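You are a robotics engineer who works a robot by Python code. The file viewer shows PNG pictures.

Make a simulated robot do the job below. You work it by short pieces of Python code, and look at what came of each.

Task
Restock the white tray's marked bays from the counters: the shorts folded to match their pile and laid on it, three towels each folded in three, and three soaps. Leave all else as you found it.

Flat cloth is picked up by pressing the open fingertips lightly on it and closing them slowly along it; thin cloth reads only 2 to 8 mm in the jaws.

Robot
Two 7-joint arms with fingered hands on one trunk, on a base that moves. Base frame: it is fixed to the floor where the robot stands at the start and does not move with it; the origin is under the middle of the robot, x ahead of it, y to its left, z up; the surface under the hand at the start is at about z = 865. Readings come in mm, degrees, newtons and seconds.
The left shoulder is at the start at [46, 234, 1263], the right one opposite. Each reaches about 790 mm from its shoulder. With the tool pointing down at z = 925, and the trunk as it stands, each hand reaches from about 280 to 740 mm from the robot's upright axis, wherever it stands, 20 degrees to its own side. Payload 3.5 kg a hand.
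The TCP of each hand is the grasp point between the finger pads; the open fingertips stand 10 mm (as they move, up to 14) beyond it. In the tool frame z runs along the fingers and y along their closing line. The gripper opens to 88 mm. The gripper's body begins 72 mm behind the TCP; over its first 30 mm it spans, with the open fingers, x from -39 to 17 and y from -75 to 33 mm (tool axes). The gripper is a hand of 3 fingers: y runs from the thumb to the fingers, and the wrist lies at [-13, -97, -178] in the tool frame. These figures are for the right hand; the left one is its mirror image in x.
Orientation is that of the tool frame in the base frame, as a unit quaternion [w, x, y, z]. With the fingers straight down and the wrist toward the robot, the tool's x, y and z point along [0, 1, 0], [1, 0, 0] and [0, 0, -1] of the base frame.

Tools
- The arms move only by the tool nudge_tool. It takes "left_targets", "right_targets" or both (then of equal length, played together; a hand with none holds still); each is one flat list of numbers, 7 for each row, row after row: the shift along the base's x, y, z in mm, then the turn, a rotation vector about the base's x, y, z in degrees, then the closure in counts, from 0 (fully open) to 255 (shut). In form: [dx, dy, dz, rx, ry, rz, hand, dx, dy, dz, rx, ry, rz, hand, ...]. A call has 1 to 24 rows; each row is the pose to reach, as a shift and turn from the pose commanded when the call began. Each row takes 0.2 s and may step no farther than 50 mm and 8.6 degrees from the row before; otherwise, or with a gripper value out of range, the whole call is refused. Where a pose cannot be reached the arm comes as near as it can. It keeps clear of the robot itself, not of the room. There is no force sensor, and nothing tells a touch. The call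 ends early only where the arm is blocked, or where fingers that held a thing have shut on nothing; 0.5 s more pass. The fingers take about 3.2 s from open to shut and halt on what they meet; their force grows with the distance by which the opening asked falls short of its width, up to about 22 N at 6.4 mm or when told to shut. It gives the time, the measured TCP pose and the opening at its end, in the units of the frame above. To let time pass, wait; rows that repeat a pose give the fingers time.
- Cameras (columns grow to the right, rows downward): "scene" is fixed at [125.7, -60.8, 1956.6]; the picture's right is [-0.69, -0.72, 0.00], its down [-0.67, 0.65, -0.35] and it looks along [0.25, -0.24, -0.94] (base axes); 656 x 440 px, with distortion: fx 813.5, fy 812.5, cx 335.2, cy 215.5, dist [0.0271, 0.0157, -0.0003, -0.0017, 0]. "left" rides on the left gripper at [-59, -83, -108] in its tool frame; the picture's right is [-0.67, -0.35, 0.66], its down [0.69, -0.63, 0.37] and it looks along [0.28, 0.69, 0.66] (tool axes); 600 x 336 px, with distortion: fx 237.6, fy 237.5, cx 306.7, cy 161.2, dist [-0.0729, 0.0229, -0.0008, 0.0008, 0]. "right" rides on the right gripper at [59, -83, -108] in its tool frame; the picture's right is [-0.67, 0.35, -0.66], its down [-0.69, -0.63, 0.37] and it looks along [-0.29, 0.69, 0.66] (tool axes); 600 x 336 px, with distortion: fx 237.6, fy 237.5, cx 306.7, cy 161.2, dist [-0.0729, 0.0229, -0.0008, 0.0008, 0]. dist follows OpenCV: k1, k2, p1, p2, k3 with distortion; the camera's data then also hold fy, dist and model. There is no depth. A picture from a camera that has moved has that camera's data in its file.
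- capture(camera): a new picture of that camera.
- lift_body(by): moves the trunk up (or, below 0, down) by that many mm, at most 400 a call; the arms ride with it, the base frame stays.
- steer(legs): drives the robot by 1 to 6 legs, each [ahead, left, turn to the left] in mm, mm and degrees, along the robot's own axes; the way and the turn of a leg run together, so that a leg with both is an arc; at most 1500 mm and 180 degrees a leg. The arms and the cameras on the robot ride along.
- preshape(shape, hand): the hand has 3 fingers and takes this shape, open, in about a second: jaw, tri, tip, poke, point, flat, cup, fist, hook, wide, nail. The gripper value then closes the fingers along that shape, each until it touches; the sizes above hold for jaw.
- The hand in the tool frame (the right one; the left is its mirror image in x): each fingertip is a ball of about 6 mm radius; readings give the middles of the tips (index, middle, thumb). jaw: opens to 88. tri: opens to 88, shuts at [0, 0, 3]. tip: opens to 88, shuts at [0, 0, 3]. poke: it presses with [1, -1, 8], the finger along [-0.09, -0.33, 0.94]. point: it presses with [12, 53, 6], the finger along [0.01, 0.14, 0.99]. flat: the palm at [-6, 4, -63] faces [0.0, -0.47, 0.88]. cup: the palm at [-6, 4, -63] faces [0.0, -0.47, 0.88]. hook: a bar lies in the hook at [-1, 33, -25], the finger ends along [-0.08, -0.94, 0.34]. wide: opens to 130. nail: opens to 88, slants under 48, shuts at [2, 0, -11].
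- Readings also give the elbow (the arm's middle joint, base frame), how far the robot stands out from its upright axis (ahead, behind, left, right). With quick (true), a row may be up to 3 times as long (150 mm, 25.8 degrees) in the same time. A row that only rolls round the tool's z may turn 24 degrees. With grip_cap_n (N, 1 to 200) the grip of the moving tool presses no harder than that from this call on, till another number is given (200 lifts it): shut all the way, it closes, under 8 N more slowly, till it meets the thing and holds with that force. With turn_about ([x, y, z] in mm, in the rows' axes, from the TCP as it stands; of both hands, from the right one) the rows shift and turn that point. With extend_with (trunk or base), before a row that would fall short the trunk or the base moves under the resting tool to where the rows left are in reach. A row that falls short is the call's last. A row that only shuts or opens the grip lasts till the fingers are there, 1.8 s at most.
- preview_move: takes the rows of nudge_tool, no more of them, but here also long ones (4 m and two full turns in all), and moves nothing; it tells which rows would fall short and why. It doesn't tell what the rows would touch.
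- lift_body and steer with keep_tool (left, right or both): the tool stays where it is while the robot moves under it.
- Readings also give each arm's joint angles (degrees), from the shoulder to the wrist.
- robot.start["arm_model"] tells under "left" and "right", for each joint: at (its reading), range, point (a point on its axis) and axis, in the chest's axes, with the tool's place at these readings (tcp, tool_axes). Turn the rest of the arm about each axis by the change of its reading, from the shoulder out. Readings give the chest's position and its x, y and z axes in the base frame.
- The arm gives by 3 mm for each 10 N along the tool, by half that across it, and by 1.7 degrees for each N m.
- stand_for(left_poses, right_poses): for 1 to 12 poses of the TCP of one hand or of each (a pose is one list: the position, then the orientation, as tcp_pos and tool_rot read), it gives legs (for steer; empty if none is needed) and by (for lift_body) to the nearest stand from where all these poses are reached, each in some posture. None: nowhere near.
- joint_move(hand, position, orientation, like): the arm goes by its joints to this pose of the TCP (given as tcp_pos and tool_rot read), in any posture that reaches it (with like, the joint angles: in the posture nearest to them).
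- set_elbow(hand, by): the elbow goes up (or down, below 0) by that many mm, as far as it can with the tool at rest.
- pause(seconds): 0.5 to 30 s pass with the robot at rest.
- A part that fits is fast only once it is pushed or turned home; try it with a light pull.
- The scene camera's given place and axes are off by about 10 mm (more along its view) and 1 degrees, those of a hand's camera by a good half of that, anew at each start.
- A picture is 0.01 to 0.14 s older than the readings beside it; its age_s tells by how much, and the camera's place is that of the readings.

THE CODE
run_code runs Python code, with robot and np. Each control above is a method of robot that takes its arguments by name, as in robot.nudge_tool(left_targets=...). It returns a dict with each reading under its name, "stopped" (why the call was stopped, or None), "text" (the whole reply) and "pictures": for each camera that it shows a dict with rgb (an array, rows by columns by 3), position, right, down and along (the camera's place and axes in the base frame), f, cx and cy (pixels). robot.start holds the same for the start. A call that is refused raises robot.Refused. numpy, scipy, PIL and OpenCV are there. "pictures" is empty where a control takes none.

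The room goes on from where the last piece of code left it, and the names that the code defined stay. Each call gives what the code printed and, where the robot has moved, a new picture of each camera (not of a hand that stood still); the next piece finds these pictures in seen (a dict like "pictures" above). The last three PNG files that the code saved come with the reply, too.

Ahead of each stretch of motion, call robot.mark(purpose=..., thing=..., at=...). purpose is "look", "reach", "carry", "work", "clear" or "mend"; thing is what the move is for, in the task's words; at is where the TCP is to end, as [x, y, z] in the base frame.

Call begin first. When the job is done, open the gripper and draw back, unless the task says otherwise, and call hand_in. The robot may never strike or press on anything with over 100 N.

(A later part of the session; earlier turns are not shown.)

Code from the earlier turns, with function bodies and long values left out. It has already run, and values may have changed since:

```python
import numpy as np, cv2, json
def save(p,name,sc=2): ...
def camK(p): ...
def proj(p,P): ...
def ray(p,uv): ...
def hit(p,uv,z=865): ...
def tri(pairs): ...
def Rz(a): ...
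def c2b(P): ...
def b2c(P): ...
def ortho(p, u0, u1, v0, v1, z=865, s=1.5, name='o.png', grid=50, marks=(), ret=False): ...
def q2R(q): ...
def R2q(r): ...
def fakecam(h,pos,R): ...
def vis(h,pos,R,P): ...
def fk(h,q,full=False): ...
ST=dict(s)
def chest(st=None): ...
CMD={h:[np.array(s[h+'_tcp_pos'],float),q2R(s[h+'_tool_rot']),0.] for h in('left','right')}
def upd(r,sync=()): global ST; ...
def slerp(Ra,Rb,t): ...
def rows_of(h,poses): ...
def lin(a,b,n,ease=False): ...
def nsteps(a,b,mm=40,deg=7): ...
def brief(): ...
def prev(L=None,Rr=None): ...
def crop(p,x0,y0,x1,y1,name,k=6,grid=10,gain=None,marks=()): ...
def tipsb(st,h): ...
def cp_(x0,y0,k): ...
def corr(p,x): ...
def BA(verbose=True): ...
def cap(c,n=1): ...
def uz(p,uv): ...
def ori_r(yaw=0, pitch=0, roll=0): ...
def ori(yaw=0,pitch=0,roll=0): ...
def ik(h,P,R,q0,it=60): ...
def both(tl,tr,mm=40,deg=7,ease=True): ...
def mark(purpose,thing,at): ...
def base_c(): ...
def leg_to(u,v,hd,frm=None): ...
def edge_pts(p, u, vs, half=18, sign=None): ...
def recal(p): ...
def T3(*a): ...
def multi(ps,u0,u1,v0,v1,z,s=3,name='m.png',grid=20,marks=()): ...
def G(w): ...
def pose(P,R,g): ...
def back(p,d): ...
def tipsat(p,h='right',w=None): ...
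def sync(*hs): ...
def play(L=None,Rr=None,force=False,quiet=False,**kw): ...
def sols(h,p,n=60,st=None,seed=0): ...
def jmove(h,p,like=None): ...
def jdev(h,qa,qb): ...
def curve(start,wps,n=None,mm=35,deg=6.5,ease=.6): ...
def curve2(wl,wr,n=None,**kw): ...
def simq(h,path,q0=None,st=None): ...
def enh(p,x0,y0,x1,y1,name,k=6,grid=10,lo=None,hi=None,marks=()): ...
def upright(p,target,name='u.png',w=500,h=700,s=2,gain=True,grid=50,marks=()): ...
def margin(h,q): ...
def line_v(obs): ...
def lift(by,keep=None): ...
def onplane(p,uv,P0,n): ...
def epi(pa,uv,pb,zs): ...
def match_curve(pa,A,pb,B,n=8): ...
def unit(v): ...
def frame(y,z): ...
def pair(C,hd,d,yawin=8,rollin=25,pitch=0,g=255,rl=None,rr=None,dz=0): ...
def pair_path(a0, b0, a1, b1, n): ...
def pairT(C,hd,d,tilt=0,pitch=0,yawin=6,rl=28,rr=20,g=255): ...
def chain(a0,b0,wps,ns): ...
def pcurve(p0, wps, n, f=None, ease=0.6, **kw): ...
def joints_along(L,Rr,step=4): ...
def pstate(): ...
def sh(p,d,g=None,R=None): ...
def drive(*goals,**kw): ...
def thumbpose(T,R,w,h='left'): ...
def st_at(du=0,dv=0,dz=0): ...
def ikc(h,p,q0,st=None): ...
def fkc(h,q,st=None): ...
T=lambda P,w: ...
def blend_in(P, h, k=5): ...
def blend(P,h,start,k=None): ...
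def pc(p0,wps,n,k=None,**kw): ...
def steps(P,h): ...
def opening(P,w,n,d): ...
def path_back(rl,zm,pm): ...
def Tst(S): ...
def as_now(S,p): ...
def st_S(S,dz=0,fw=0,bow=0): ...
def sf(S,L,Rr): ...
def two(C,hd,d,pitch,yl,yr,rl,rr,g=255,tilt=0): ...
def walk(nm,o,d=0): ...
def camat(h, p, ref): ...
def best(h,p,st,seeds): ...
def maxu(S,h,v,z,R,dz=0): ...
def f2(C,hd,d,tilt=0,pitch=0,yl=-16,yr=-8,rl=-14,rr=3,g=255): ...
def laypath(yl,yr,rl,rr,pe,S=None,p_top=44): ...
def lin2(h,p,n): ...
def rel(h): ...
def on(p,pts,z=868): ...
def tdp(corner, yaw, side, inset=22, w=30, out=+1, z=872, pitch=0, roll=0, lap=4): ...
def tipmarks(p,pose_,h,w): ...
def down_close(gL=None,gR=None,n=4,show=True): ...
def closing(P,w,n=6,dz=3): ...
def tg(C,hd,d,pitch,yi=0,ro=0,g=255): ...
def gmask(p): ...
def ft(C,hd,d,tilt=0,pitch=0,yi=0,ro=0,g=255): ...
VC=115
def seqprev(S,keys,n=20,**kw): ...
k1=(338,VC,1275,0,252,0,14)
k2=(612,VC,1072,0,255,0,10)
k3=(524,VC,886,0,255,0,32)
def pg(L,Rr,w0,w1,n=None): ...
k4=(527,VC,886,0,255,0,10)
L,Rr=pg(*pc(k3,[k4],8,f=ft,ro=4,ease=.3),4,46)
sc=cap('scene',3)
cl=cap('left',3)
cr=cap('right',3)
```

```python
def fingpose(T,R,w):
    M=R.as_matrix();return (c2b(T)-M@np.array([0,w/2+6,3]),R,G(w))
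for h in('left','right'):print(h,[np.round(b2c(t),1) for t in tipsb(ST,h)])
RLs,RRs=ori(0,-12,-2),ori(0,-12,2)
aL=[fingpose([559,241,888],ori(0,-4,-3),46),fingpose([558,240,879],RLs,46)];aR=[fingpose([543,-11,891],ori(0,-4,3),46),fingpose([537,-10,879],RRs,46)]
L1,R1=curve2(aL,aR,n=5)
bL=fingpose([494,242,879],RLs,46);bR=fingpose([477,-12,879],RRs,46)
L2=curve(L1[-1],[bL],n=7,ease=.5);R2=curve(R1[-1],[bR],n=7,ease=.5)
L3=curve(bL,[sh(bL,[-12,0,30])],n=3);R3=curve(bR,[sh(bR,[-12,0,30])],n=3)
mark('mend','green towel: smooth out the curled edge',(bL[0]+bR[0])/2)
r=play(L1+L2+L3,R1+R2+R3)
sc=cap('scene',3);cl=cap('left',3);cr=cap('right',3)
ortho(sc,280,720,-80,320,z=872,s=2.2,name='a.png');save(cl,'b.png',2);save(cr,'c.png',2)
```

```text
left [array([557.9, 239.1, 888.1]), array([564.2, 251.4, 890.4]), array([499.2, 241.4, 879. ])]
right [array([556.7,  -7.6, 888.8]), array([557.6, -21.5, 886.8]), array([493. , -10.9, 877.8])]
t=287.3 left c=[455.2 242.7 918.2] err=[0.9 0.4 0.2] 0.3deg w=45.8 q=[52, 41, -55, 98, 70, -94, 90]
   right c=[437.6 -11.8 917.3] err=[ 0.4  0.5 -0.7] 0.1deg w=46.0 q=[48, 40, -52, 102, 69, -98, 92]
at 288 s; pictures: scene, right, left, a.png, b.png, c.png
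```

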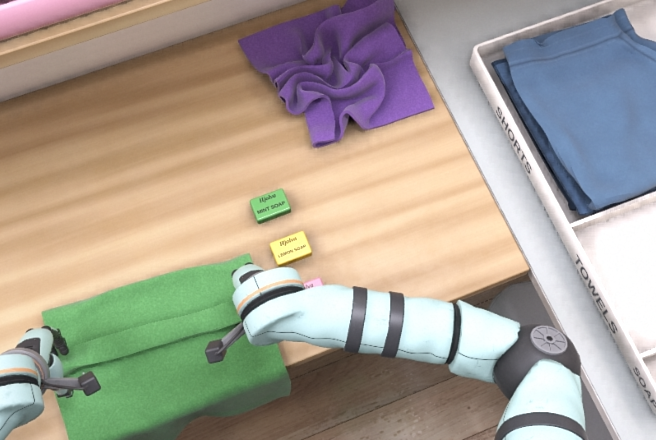

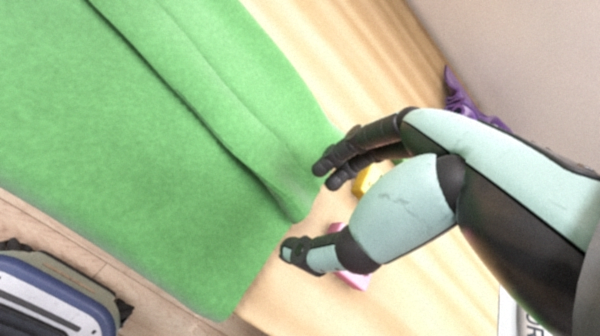

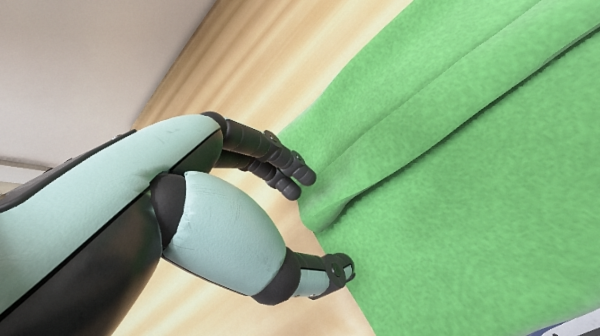

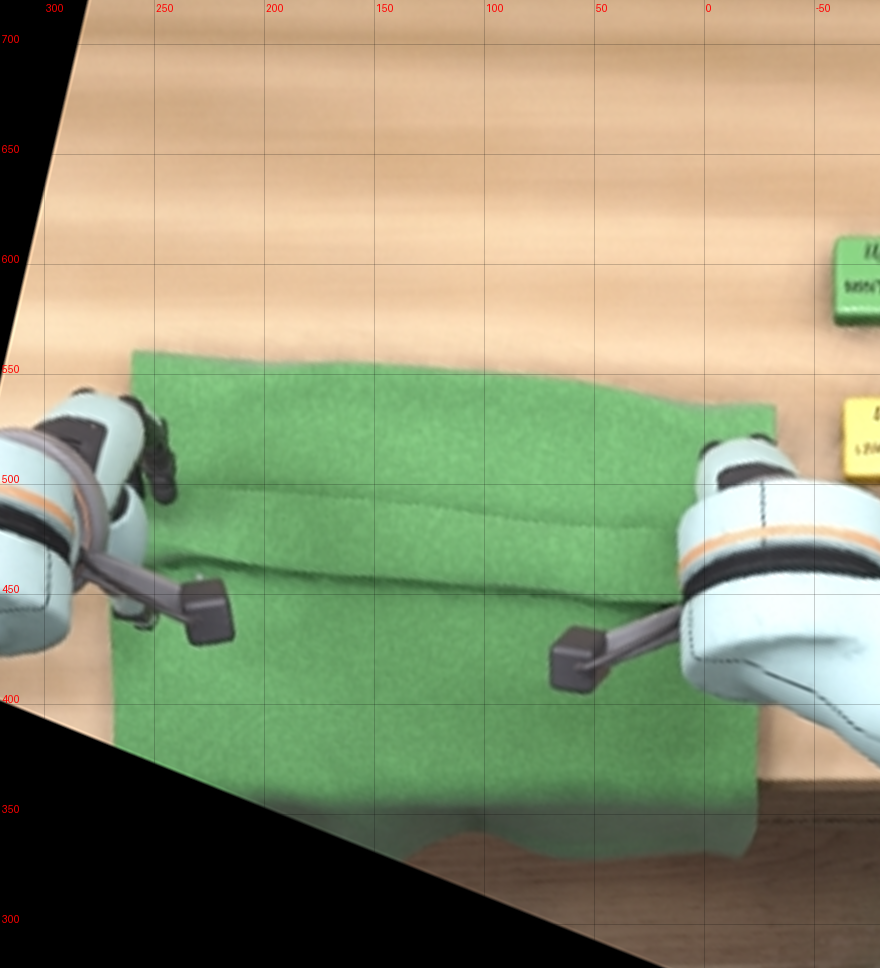

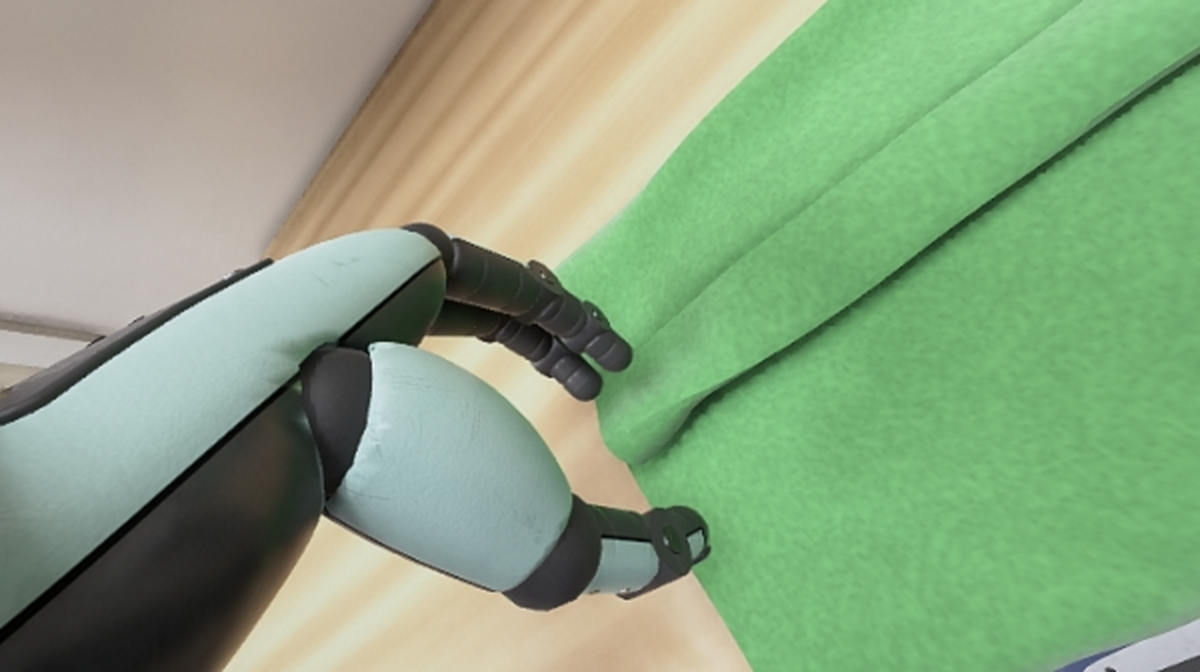

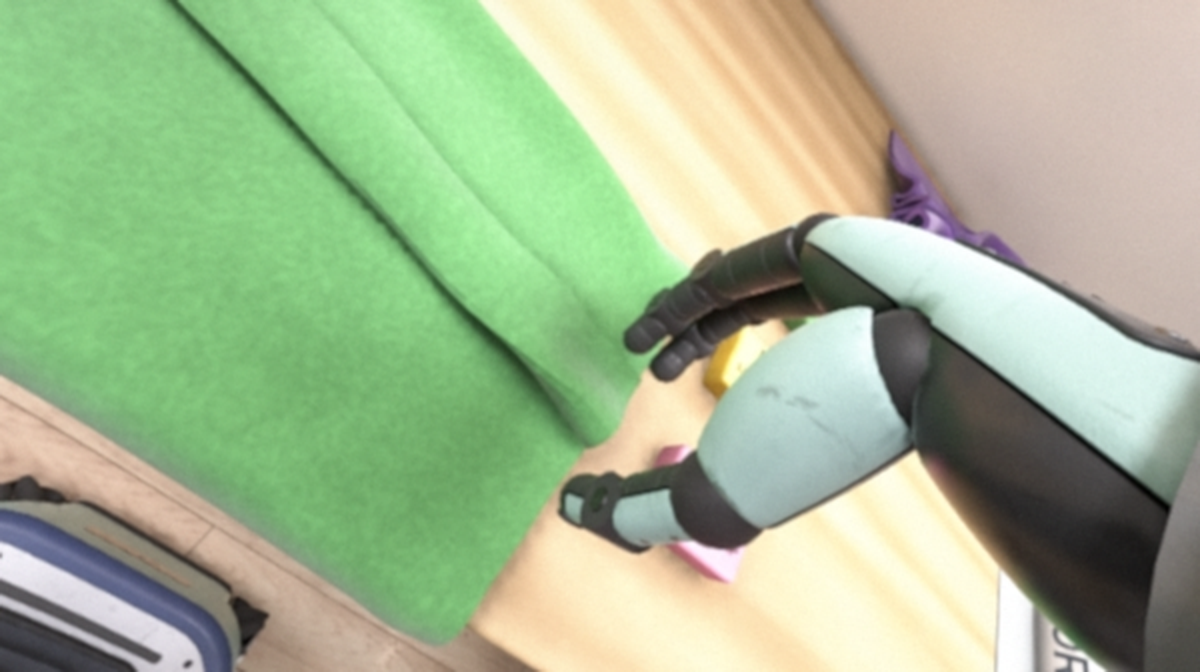

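```python
crop(sc,30,240,300,400,'a.png',k=5,grid=20)
def spread(v,uT,uF,zT,zF,ro):
    sep=uF-uT;pit=-np.degrees(np.arctan2(zT-zF,sep));w=np.hypot(sep,zT-zF)-12;R_=ori(0,pit,ro)
    return (c2b([(uT+uF)/2,v,(zT+zF)/2])-R_.as_matrix()[:,2]*3,R_,G(w))
sL=[spread(236,487+(-8)*t,513+62*t,879,876,-2) for t in np.linspace(0,1,15)]
sR=[spread(-3,468+15*t,494+85*t,879,876,2) for t in np.linspace(0,1,15)]
L1,R1=curve2([sh(sL[0],[0,0,22]),sL[0]],[sh(sR[0],[0,0,22]),sR[0]],n=8)
L1=[(p[0],p[1],sL[0][2]) for p in L1];R1=[(p[0],p[1],sR[0][2]) for p in R1]
mark('mend','green towel: unroll the curled edge',(sL[-1][0]+sR[-1][0])/2)
r=play(L1,R1)
for h in('left','right'):print(h,[np.round(b2c(t),1) for t in tipsb(ST,h)])
cl=cap('left',3);cr=cap('right',3);save(cl,'b.png',2);save(cr,'c.png',2)
```

```text
t=289.7 left c=[501.  236.  882.2] err=[ 0.7 -0.1  1.7] 0.2deg w=13.5 q=[52, 35, -56, 85, 58, -82, 81]
   right c=[481.9  -3.4 882.6] err=[ 0.5 -0.3  2.1] 0.3deg w=13.8 q=[48, 34, -54, 90, 57, -86, 84]
left [array([512.4, 230.8, 877.7]), array([513.1, 244.7, 876.9]), array([488.1, 235.3, 880.8])]
right [array([492.5,   1.4, 878.4]), array([493.3, -11.9, 877.3]), array([470.5,  -2.5, 882.1])]
at 290 s; pictures: scene, right, left, a.png, b.png, c.png
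```

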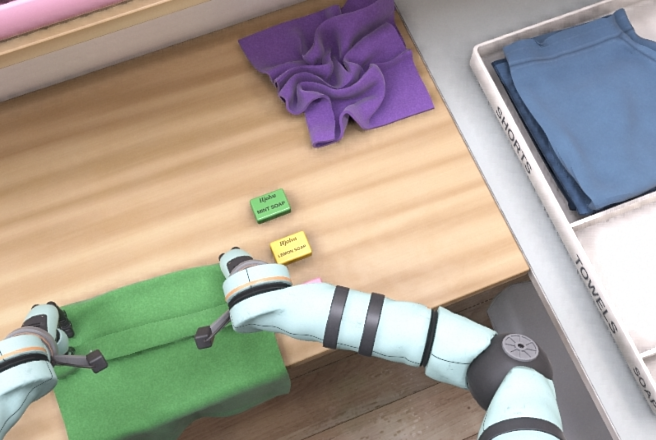

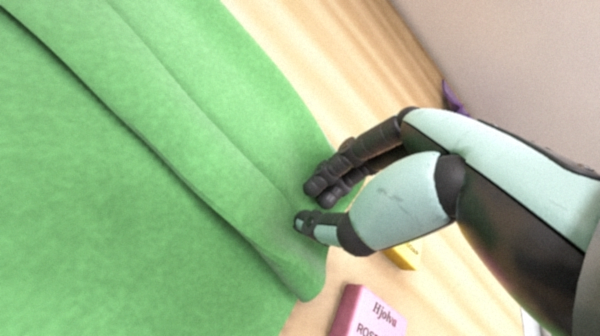

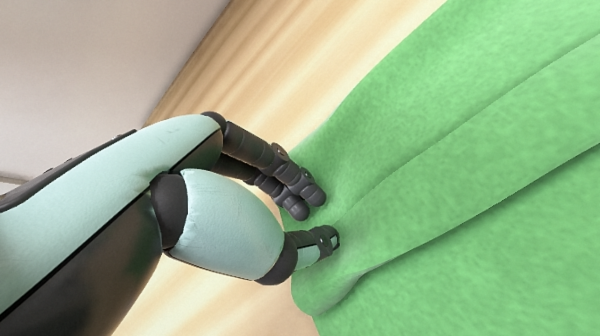

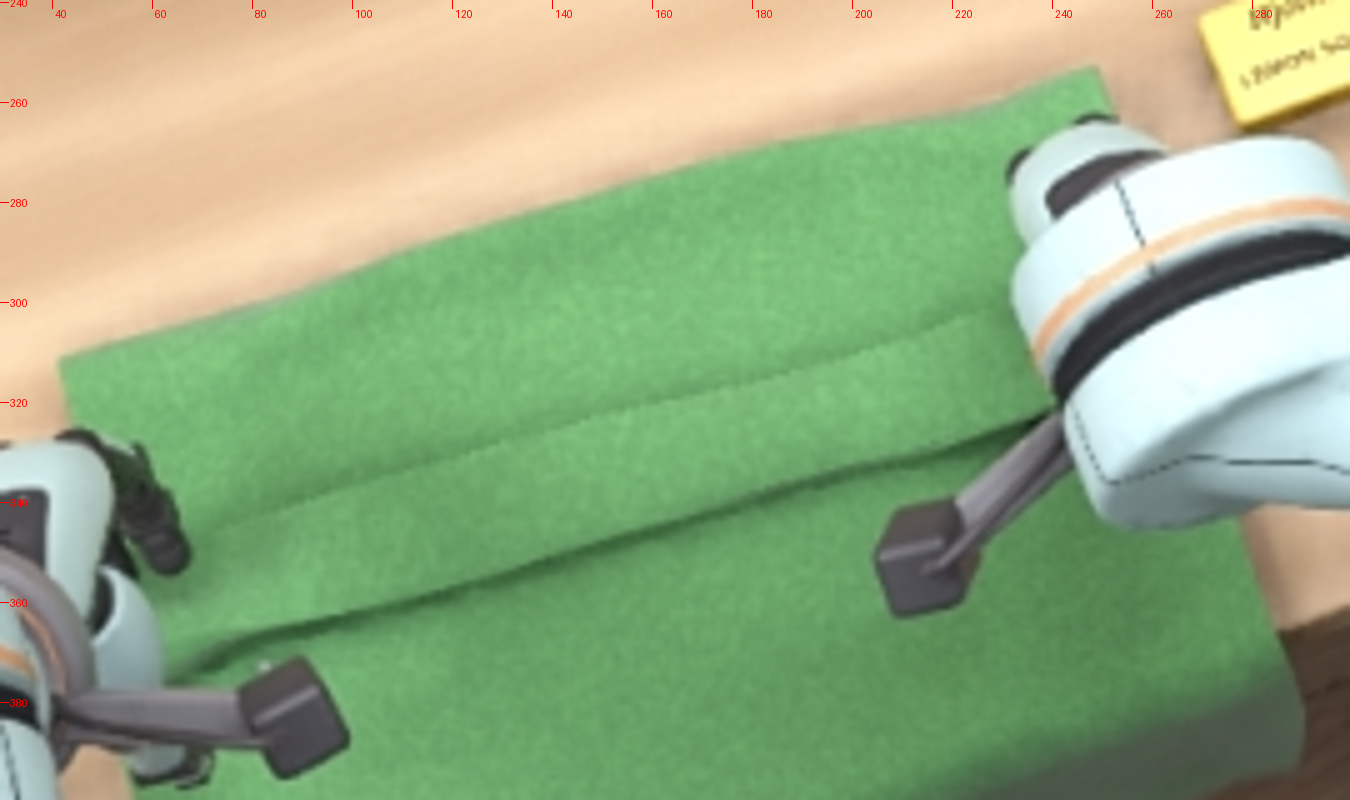

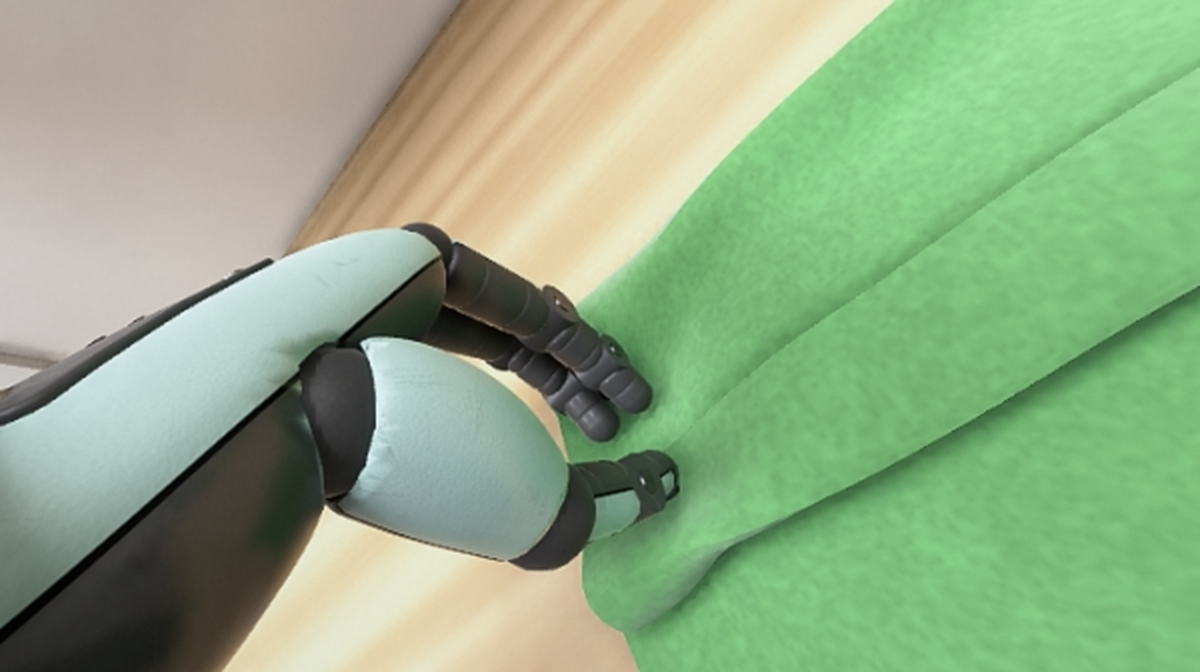

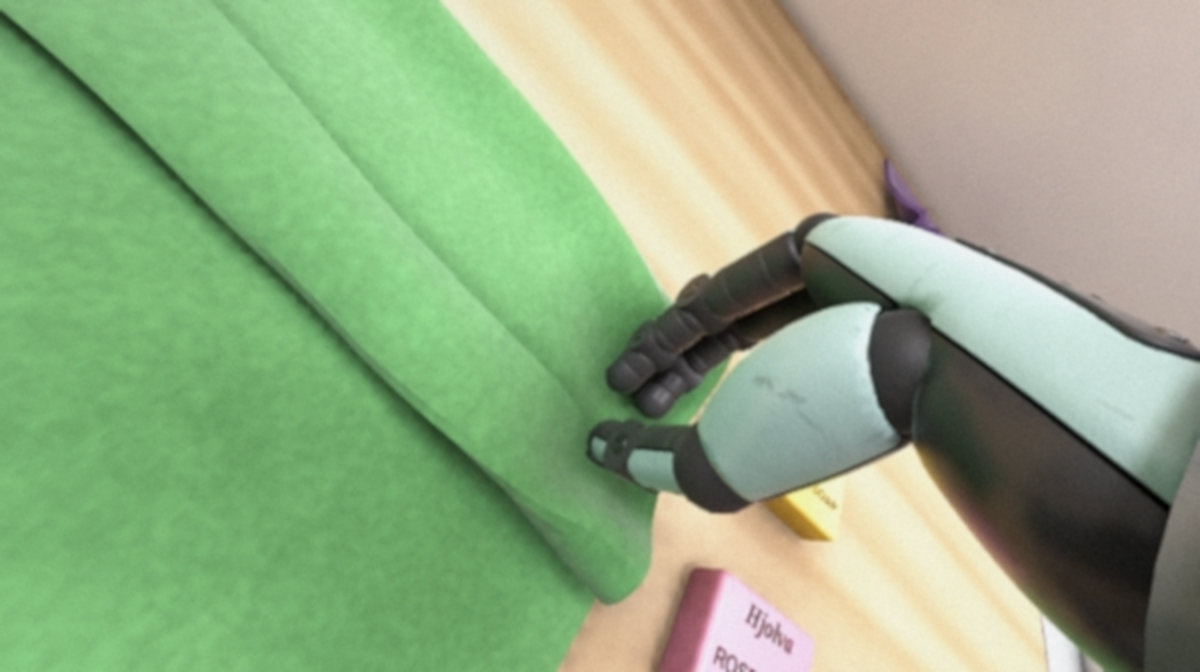

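```python
sL=[spread(236,487+(-8)*t,513+62*t,880,876.5,-2) for t in np.linspace(0,1,16)]
sR=[spread(-3,468+15*t,494+85*t,880,876.5,2) for t in np.linspace(0,1,16)]
r=play(sL[1:],sR[1:])
for h in('left','right'):print(h,[np.round(b2c(t),1) for t in tipsb(ST,h)])
sc=cap('scene',3);cl=cap('left',3);cr=cap('right',3)
ortho(sc,280,720,-80,320,z=872,s=2.2,name='a.png');save(cl,'b.png',2);save(cr,'c.png',2)
```

```text
t=293.2 left c=[527.8 236.2 882.2] err=[0.7 0.1 1. ] 0.2deg w=82.0 q=[52, 33, -56, 81, 52, -76, 80]
   right c=[531.6  -2.5 882.1] err=[0.5 0.7 0.9] 0.2deg w=80.2 q=[52, 32, -55, 80, 52, -77, 79]
left [array([577.4, 230.9, 879.2]), array([580.7, 245.9, 876.4]), array([480.4, 236.2, 882.1])]
right [array([584.4,   2.2, 879. ]), array([588.5, -10.7, 877.6]), array([484.4,  -2.7, 882.1])]
at 293 s; pictures: scene, right, left, a.png, b.png, c.png
```

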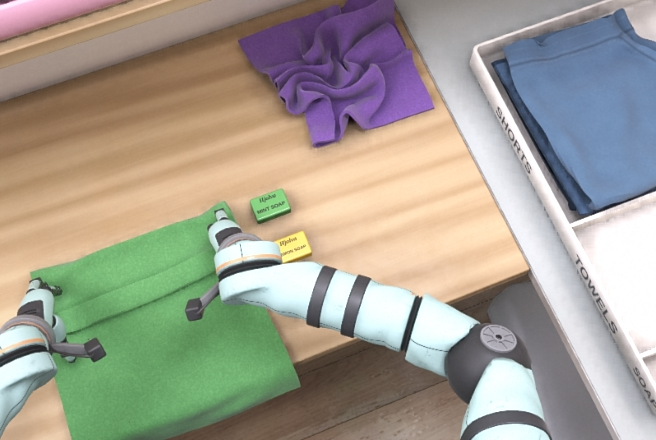

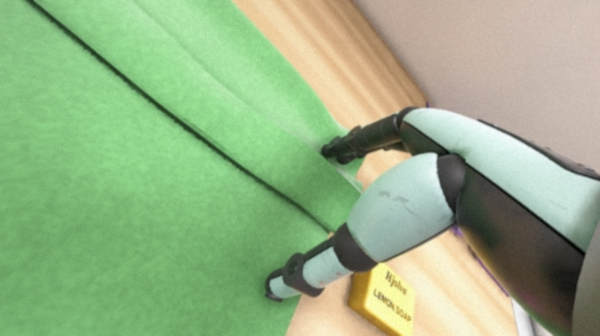

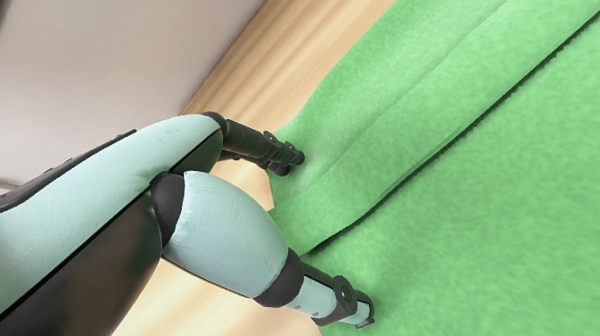

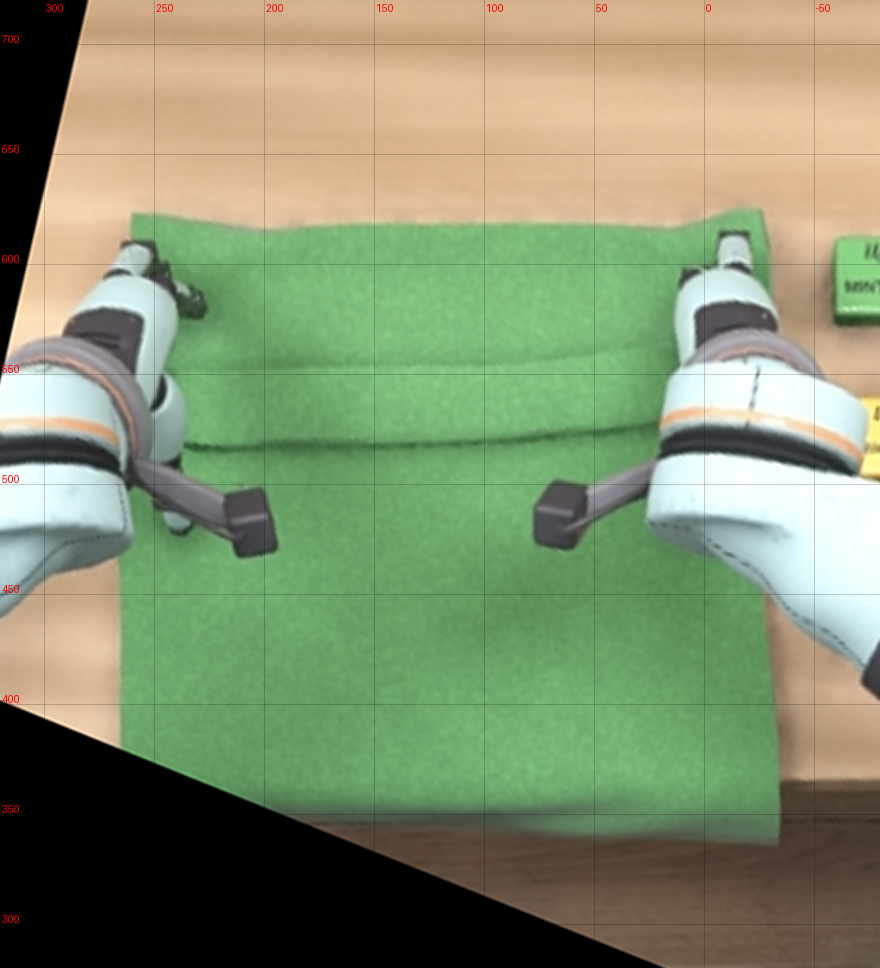

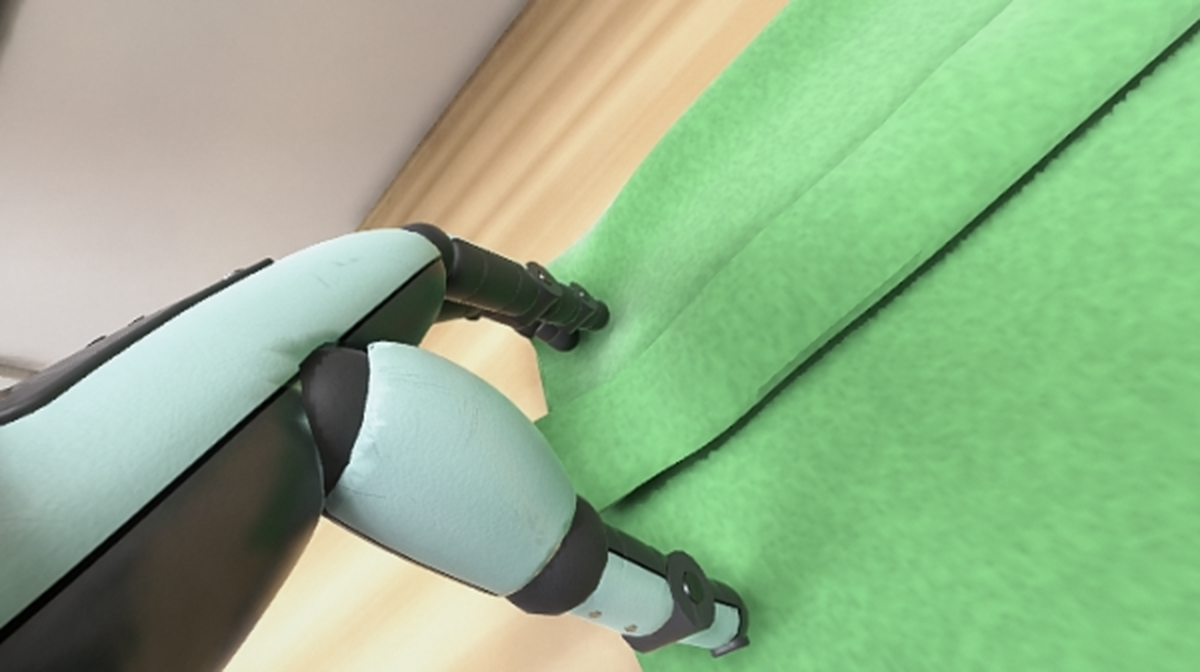

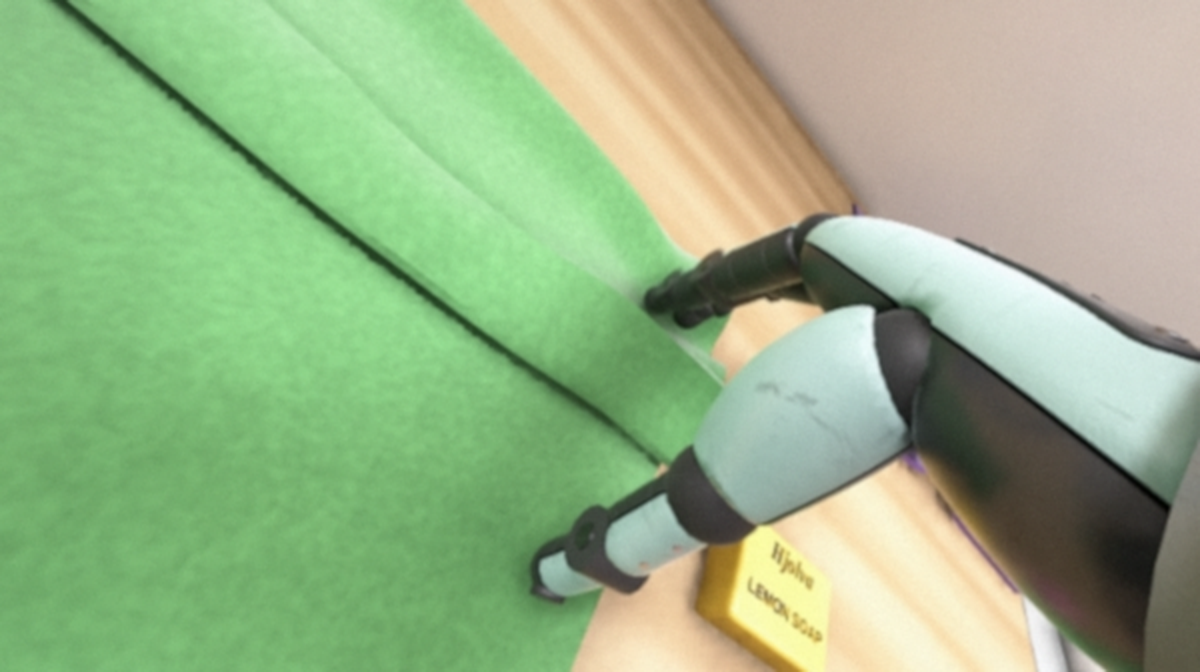

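```python
def sp2(v,uT,uF,zT,zF,ro,pit=None):
    return spread(v,uT,uF,zT,zF,ro)
gL=spread(236,586,631,877,872,-2);gR=spread(-3,586,631,877,872,2)
L1,R1=curve2([sh(CMD['left'],[6,0,18],g=G(70)),sh(gL,[0,0,26]),gL],[sh(CMD['right'],[6,0,18],g=G(70)),sh(gR,[0,0,26]),gR],n=11,ease=.5)
print(prev(L1,R1))
def closeto(P,w,shift,n=8,dz=1):
    return [sh(P,np.array(shift)*(i+1)/n+[0,0,dz*(i+1)/n],g=G(w*(1-(i+1)/n))) for i in range(n)]+[sh(P,np.array(shift)+[0,0,dz],g=255)]*2
mark('mend','green towel: pinch the far fold',(gL[0]+gR[0])/2)
r=play(L1,R1)
for h in('left','right'):print(h,[np.round(b2c(t),1) for t in tipsb(ST,h)])
cl=cap('left',3);cr=cap('right',3);crop(cl,200,100,440,300,'a.png',k=4,grid=20);crop(cr,160,100,400,300,'b.png',k=4,grid=20)
```

```text
every row is in reach
t=299.2 left c=[609.9 236.2 878. ] err=[1.1 0.1 0.5] 0.2deg w=33.0 q=[64, 20, -53, 42, 61, -63, 54]
   right c=[609.6  -2.9 878.6] err=[0.8 0.2 1.1] 0.3deg w=33.0 q=[65, 18, -52, 41, 60, -64, 54]
left [array([632.6, 231.4, 872.5]), array([632.4, 245. , 872.4]), array([586.5, 236. , 877.2])]
right [array([632.2,   2. , 873.3]), array([630.9, -12.4, 872.6]), array([587.8,  -2.4, 878.5])]
at 299 s; pictures: scene, right, left, a.png, b.png
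```

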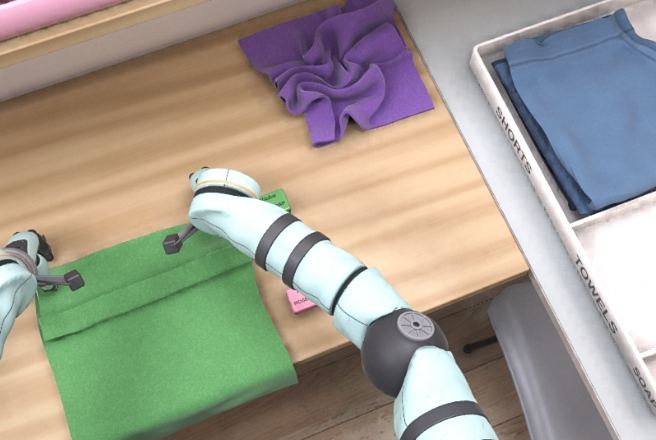

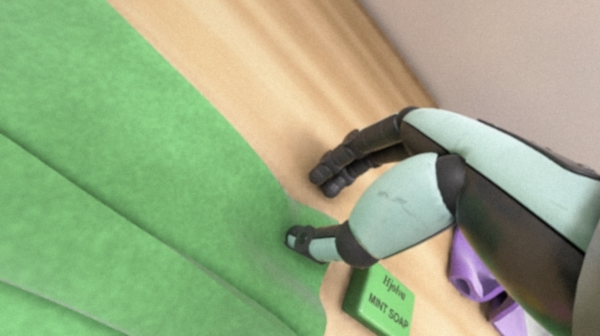

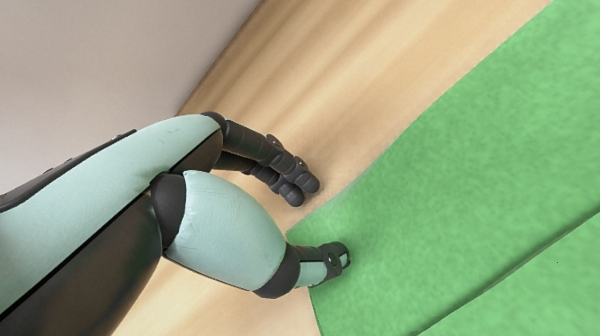

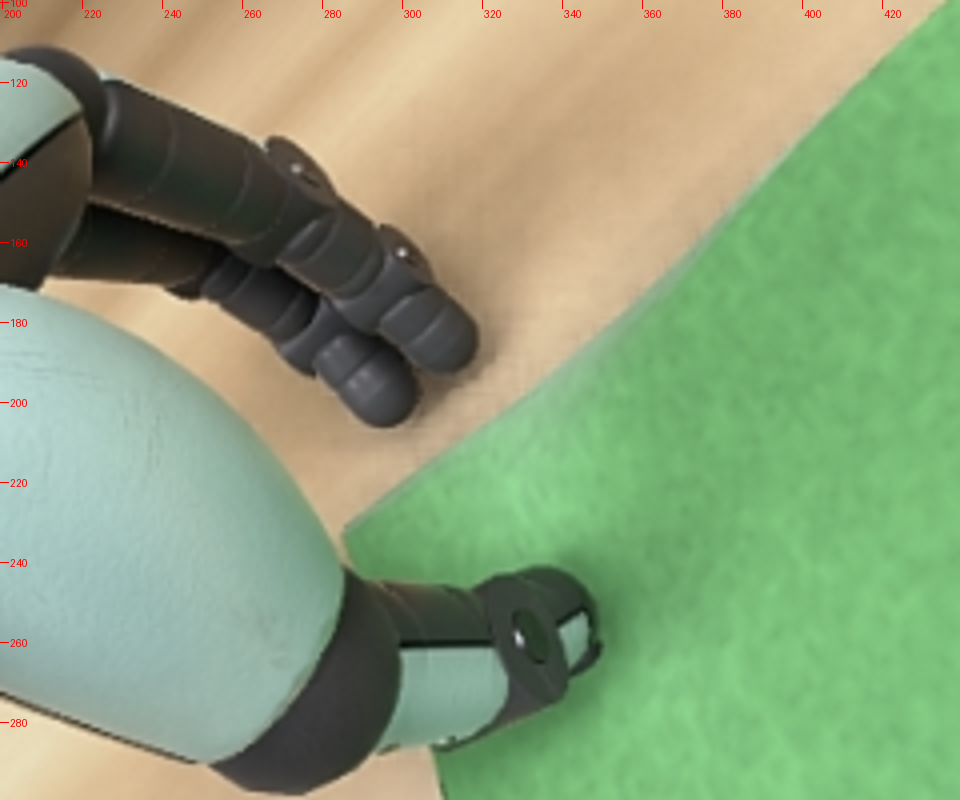

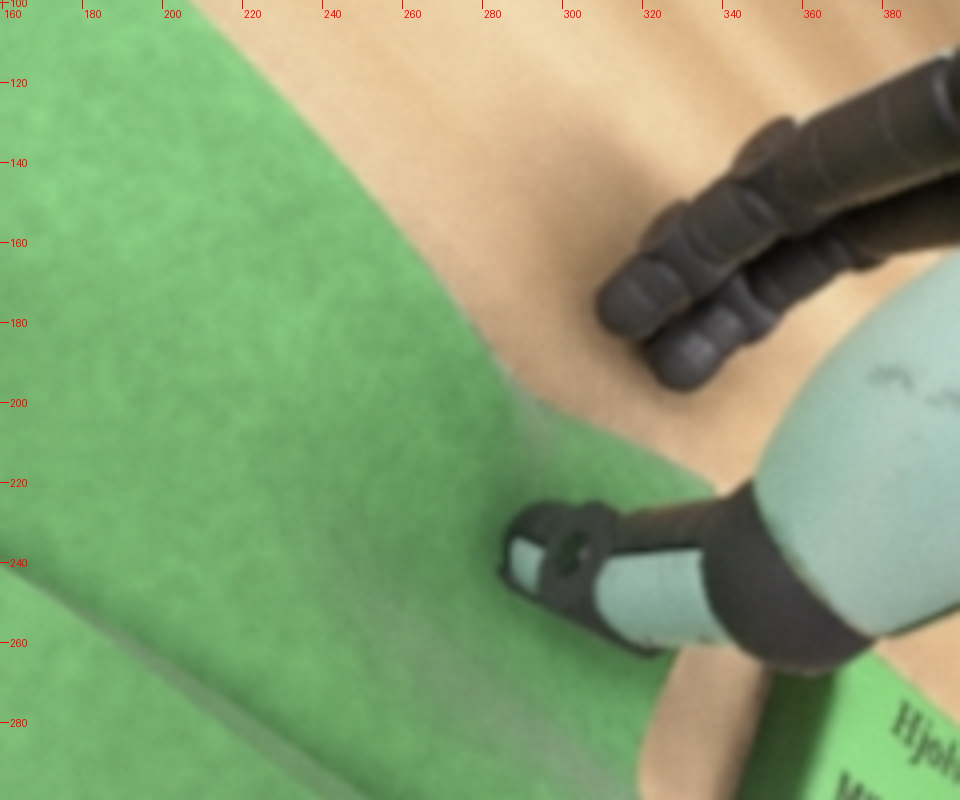

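```python
def scoop(v,uT,uF,zT,zF,ro,n=8,uT1=None):
    uT1=uT if uT1 is None else uT1
    P=[spread(v,uT+(uT1-uT)*t,uF+(uT1+14-uF)*t,zT-1.0*t,zF+1.5*t,ro) for t in np.arange(1,n+1)/n]
    return P+[(P[-1][0],P[-1][1],255)]*2
L,Rr=scoop(236,586,631,877,872,-2),scoop(-3,586,631,877,872,2)
r=play(L,Rr)
L,Rr=curve2([sh(CMD['left'],[-12,0,30],R=ori(0,-3,-3))],[sh(CMD['right'],[-12,0,30],R=ori(0,-3,3))],n=3)
r=play(L,Rr)
cl=cap('left',3);cr=cap('right',3);crop(cl,200,100,440,300,'a.png',k=4,grid=20);crop(cr,160,100,400,300,'b.png',k=4,grid=20)
```

```text
t=302.1 left c=[594.5 235.9 878.5] err=[ 1.  -0.2  0.8] 0.4deg w=3.2 q=[64, 21, -52, 45, 65, -69, 55]
   right c=[595.   -1.8 879.7] err=[1.5 1.3 2. ] 0.3deg w=7.0 q=[64, 19, -51, 44, 63, -69, 56]
t=303.2 left c=[582.8 236.1 907.5] err=[ 1.3  0.  -0.2] 0.2deg w=2.8 q=[60, 29, -55, 66, 59, -71, 69]
   right c=[582.5  -2.6 907.1] err=[ 1.   0.5 -0.6] 0.3deg w=5.0 q=[60, 28, -53, 65, 58, -72, 69]
at 303 s; pictures: scene, right, left, a.png, b.png
```

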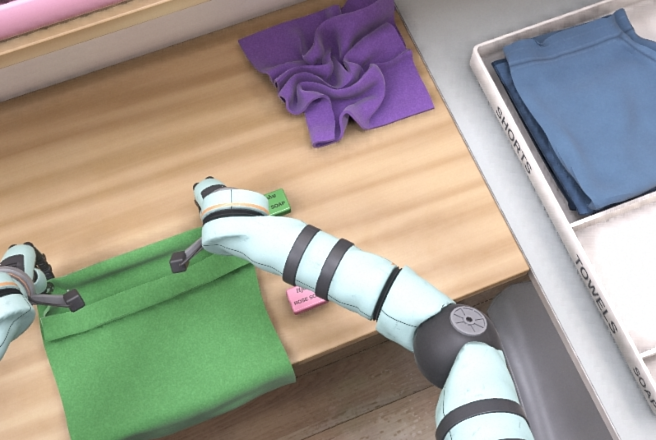

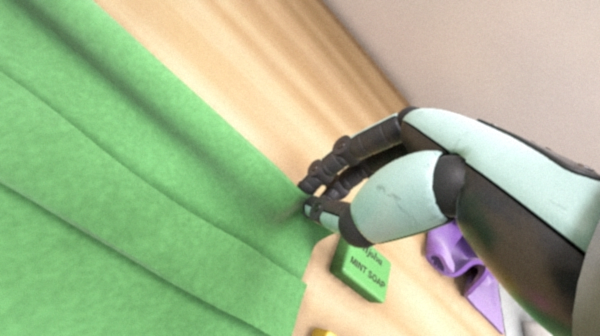

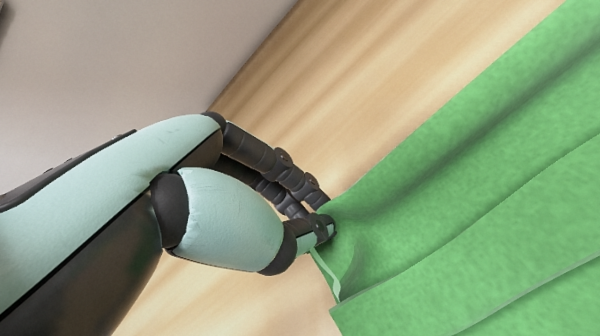

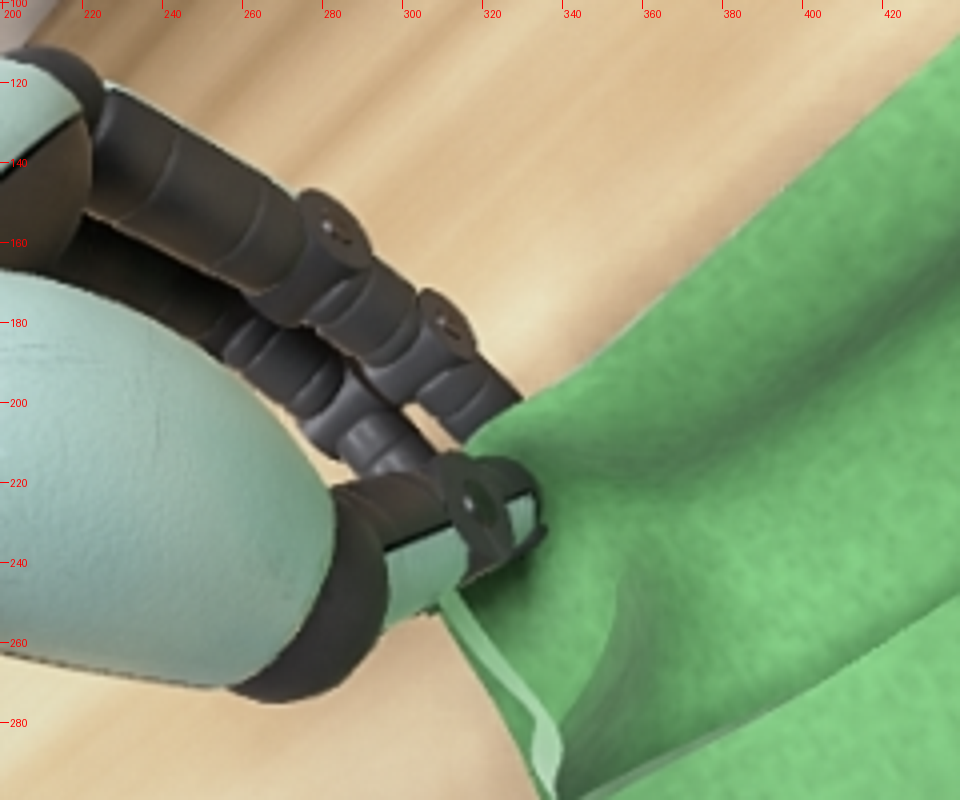

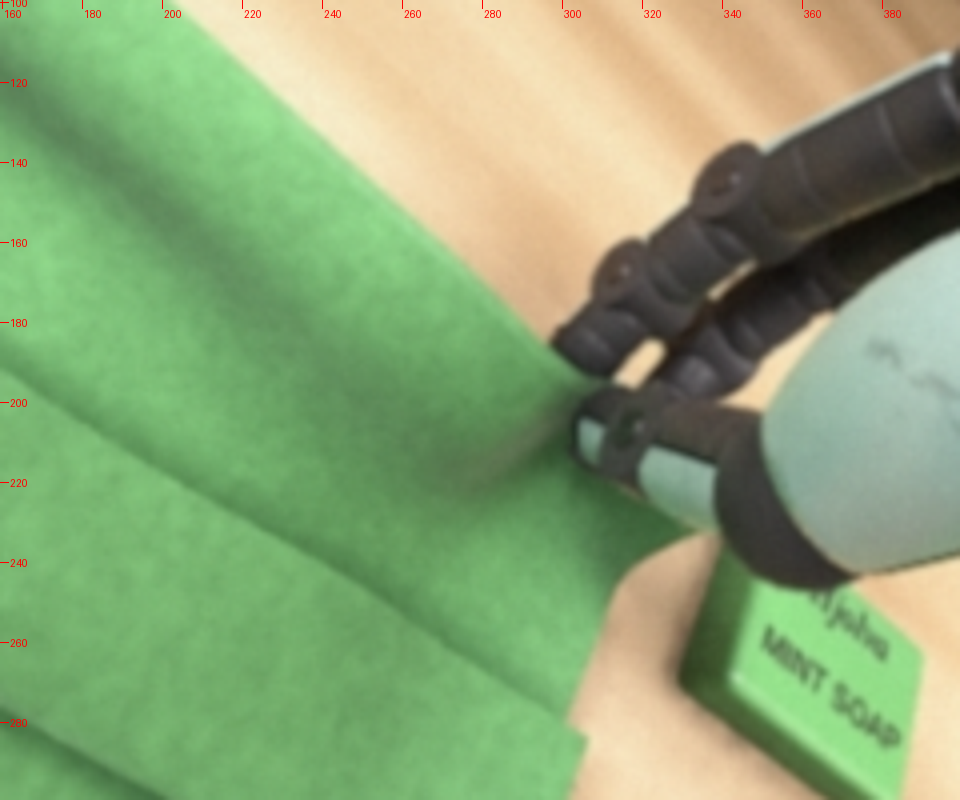

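```python
m0=(581.5,116.5,907.7,0,239,0,-3)
m1=(452,116.5,1040,0,240,0,5)
L,Rr=pc(m0,[(545,116.5,965,0,240,0,0),(495,116.5,1018,0,240,0,3),m1],12,f=ft,ro=3,ease=.7)
mark('mend','green towel: let the flap hang out',c2b(m1[:3]))
r=play(L,Rr)
sc=cap('scene',3);cl=cap('left',3);cr=cap('right',3)
ortho(sc,280,720,-80,320,z=872,s=2.2,name='a.png');save(cl,'b.png',2);save(cr,'c.png',2)
```

```text
t=306.2 left c=[ 452.4  236.1 1039.9] err=[ 0.4 -0.4 -0.1] 0.2deg w=2.8 q=[57, 48, -50, 118, 68, -105, 104]
   right c=[ 452.5   -3.3 1039.4] err=[ 0.5  0.2 -0.6] 0.1deg w=1.2 q=[55, 45, -48, 117, 68, -108, 104]
at 306 s; pictures: scene, right, left, a.png, b.png, c.png
```

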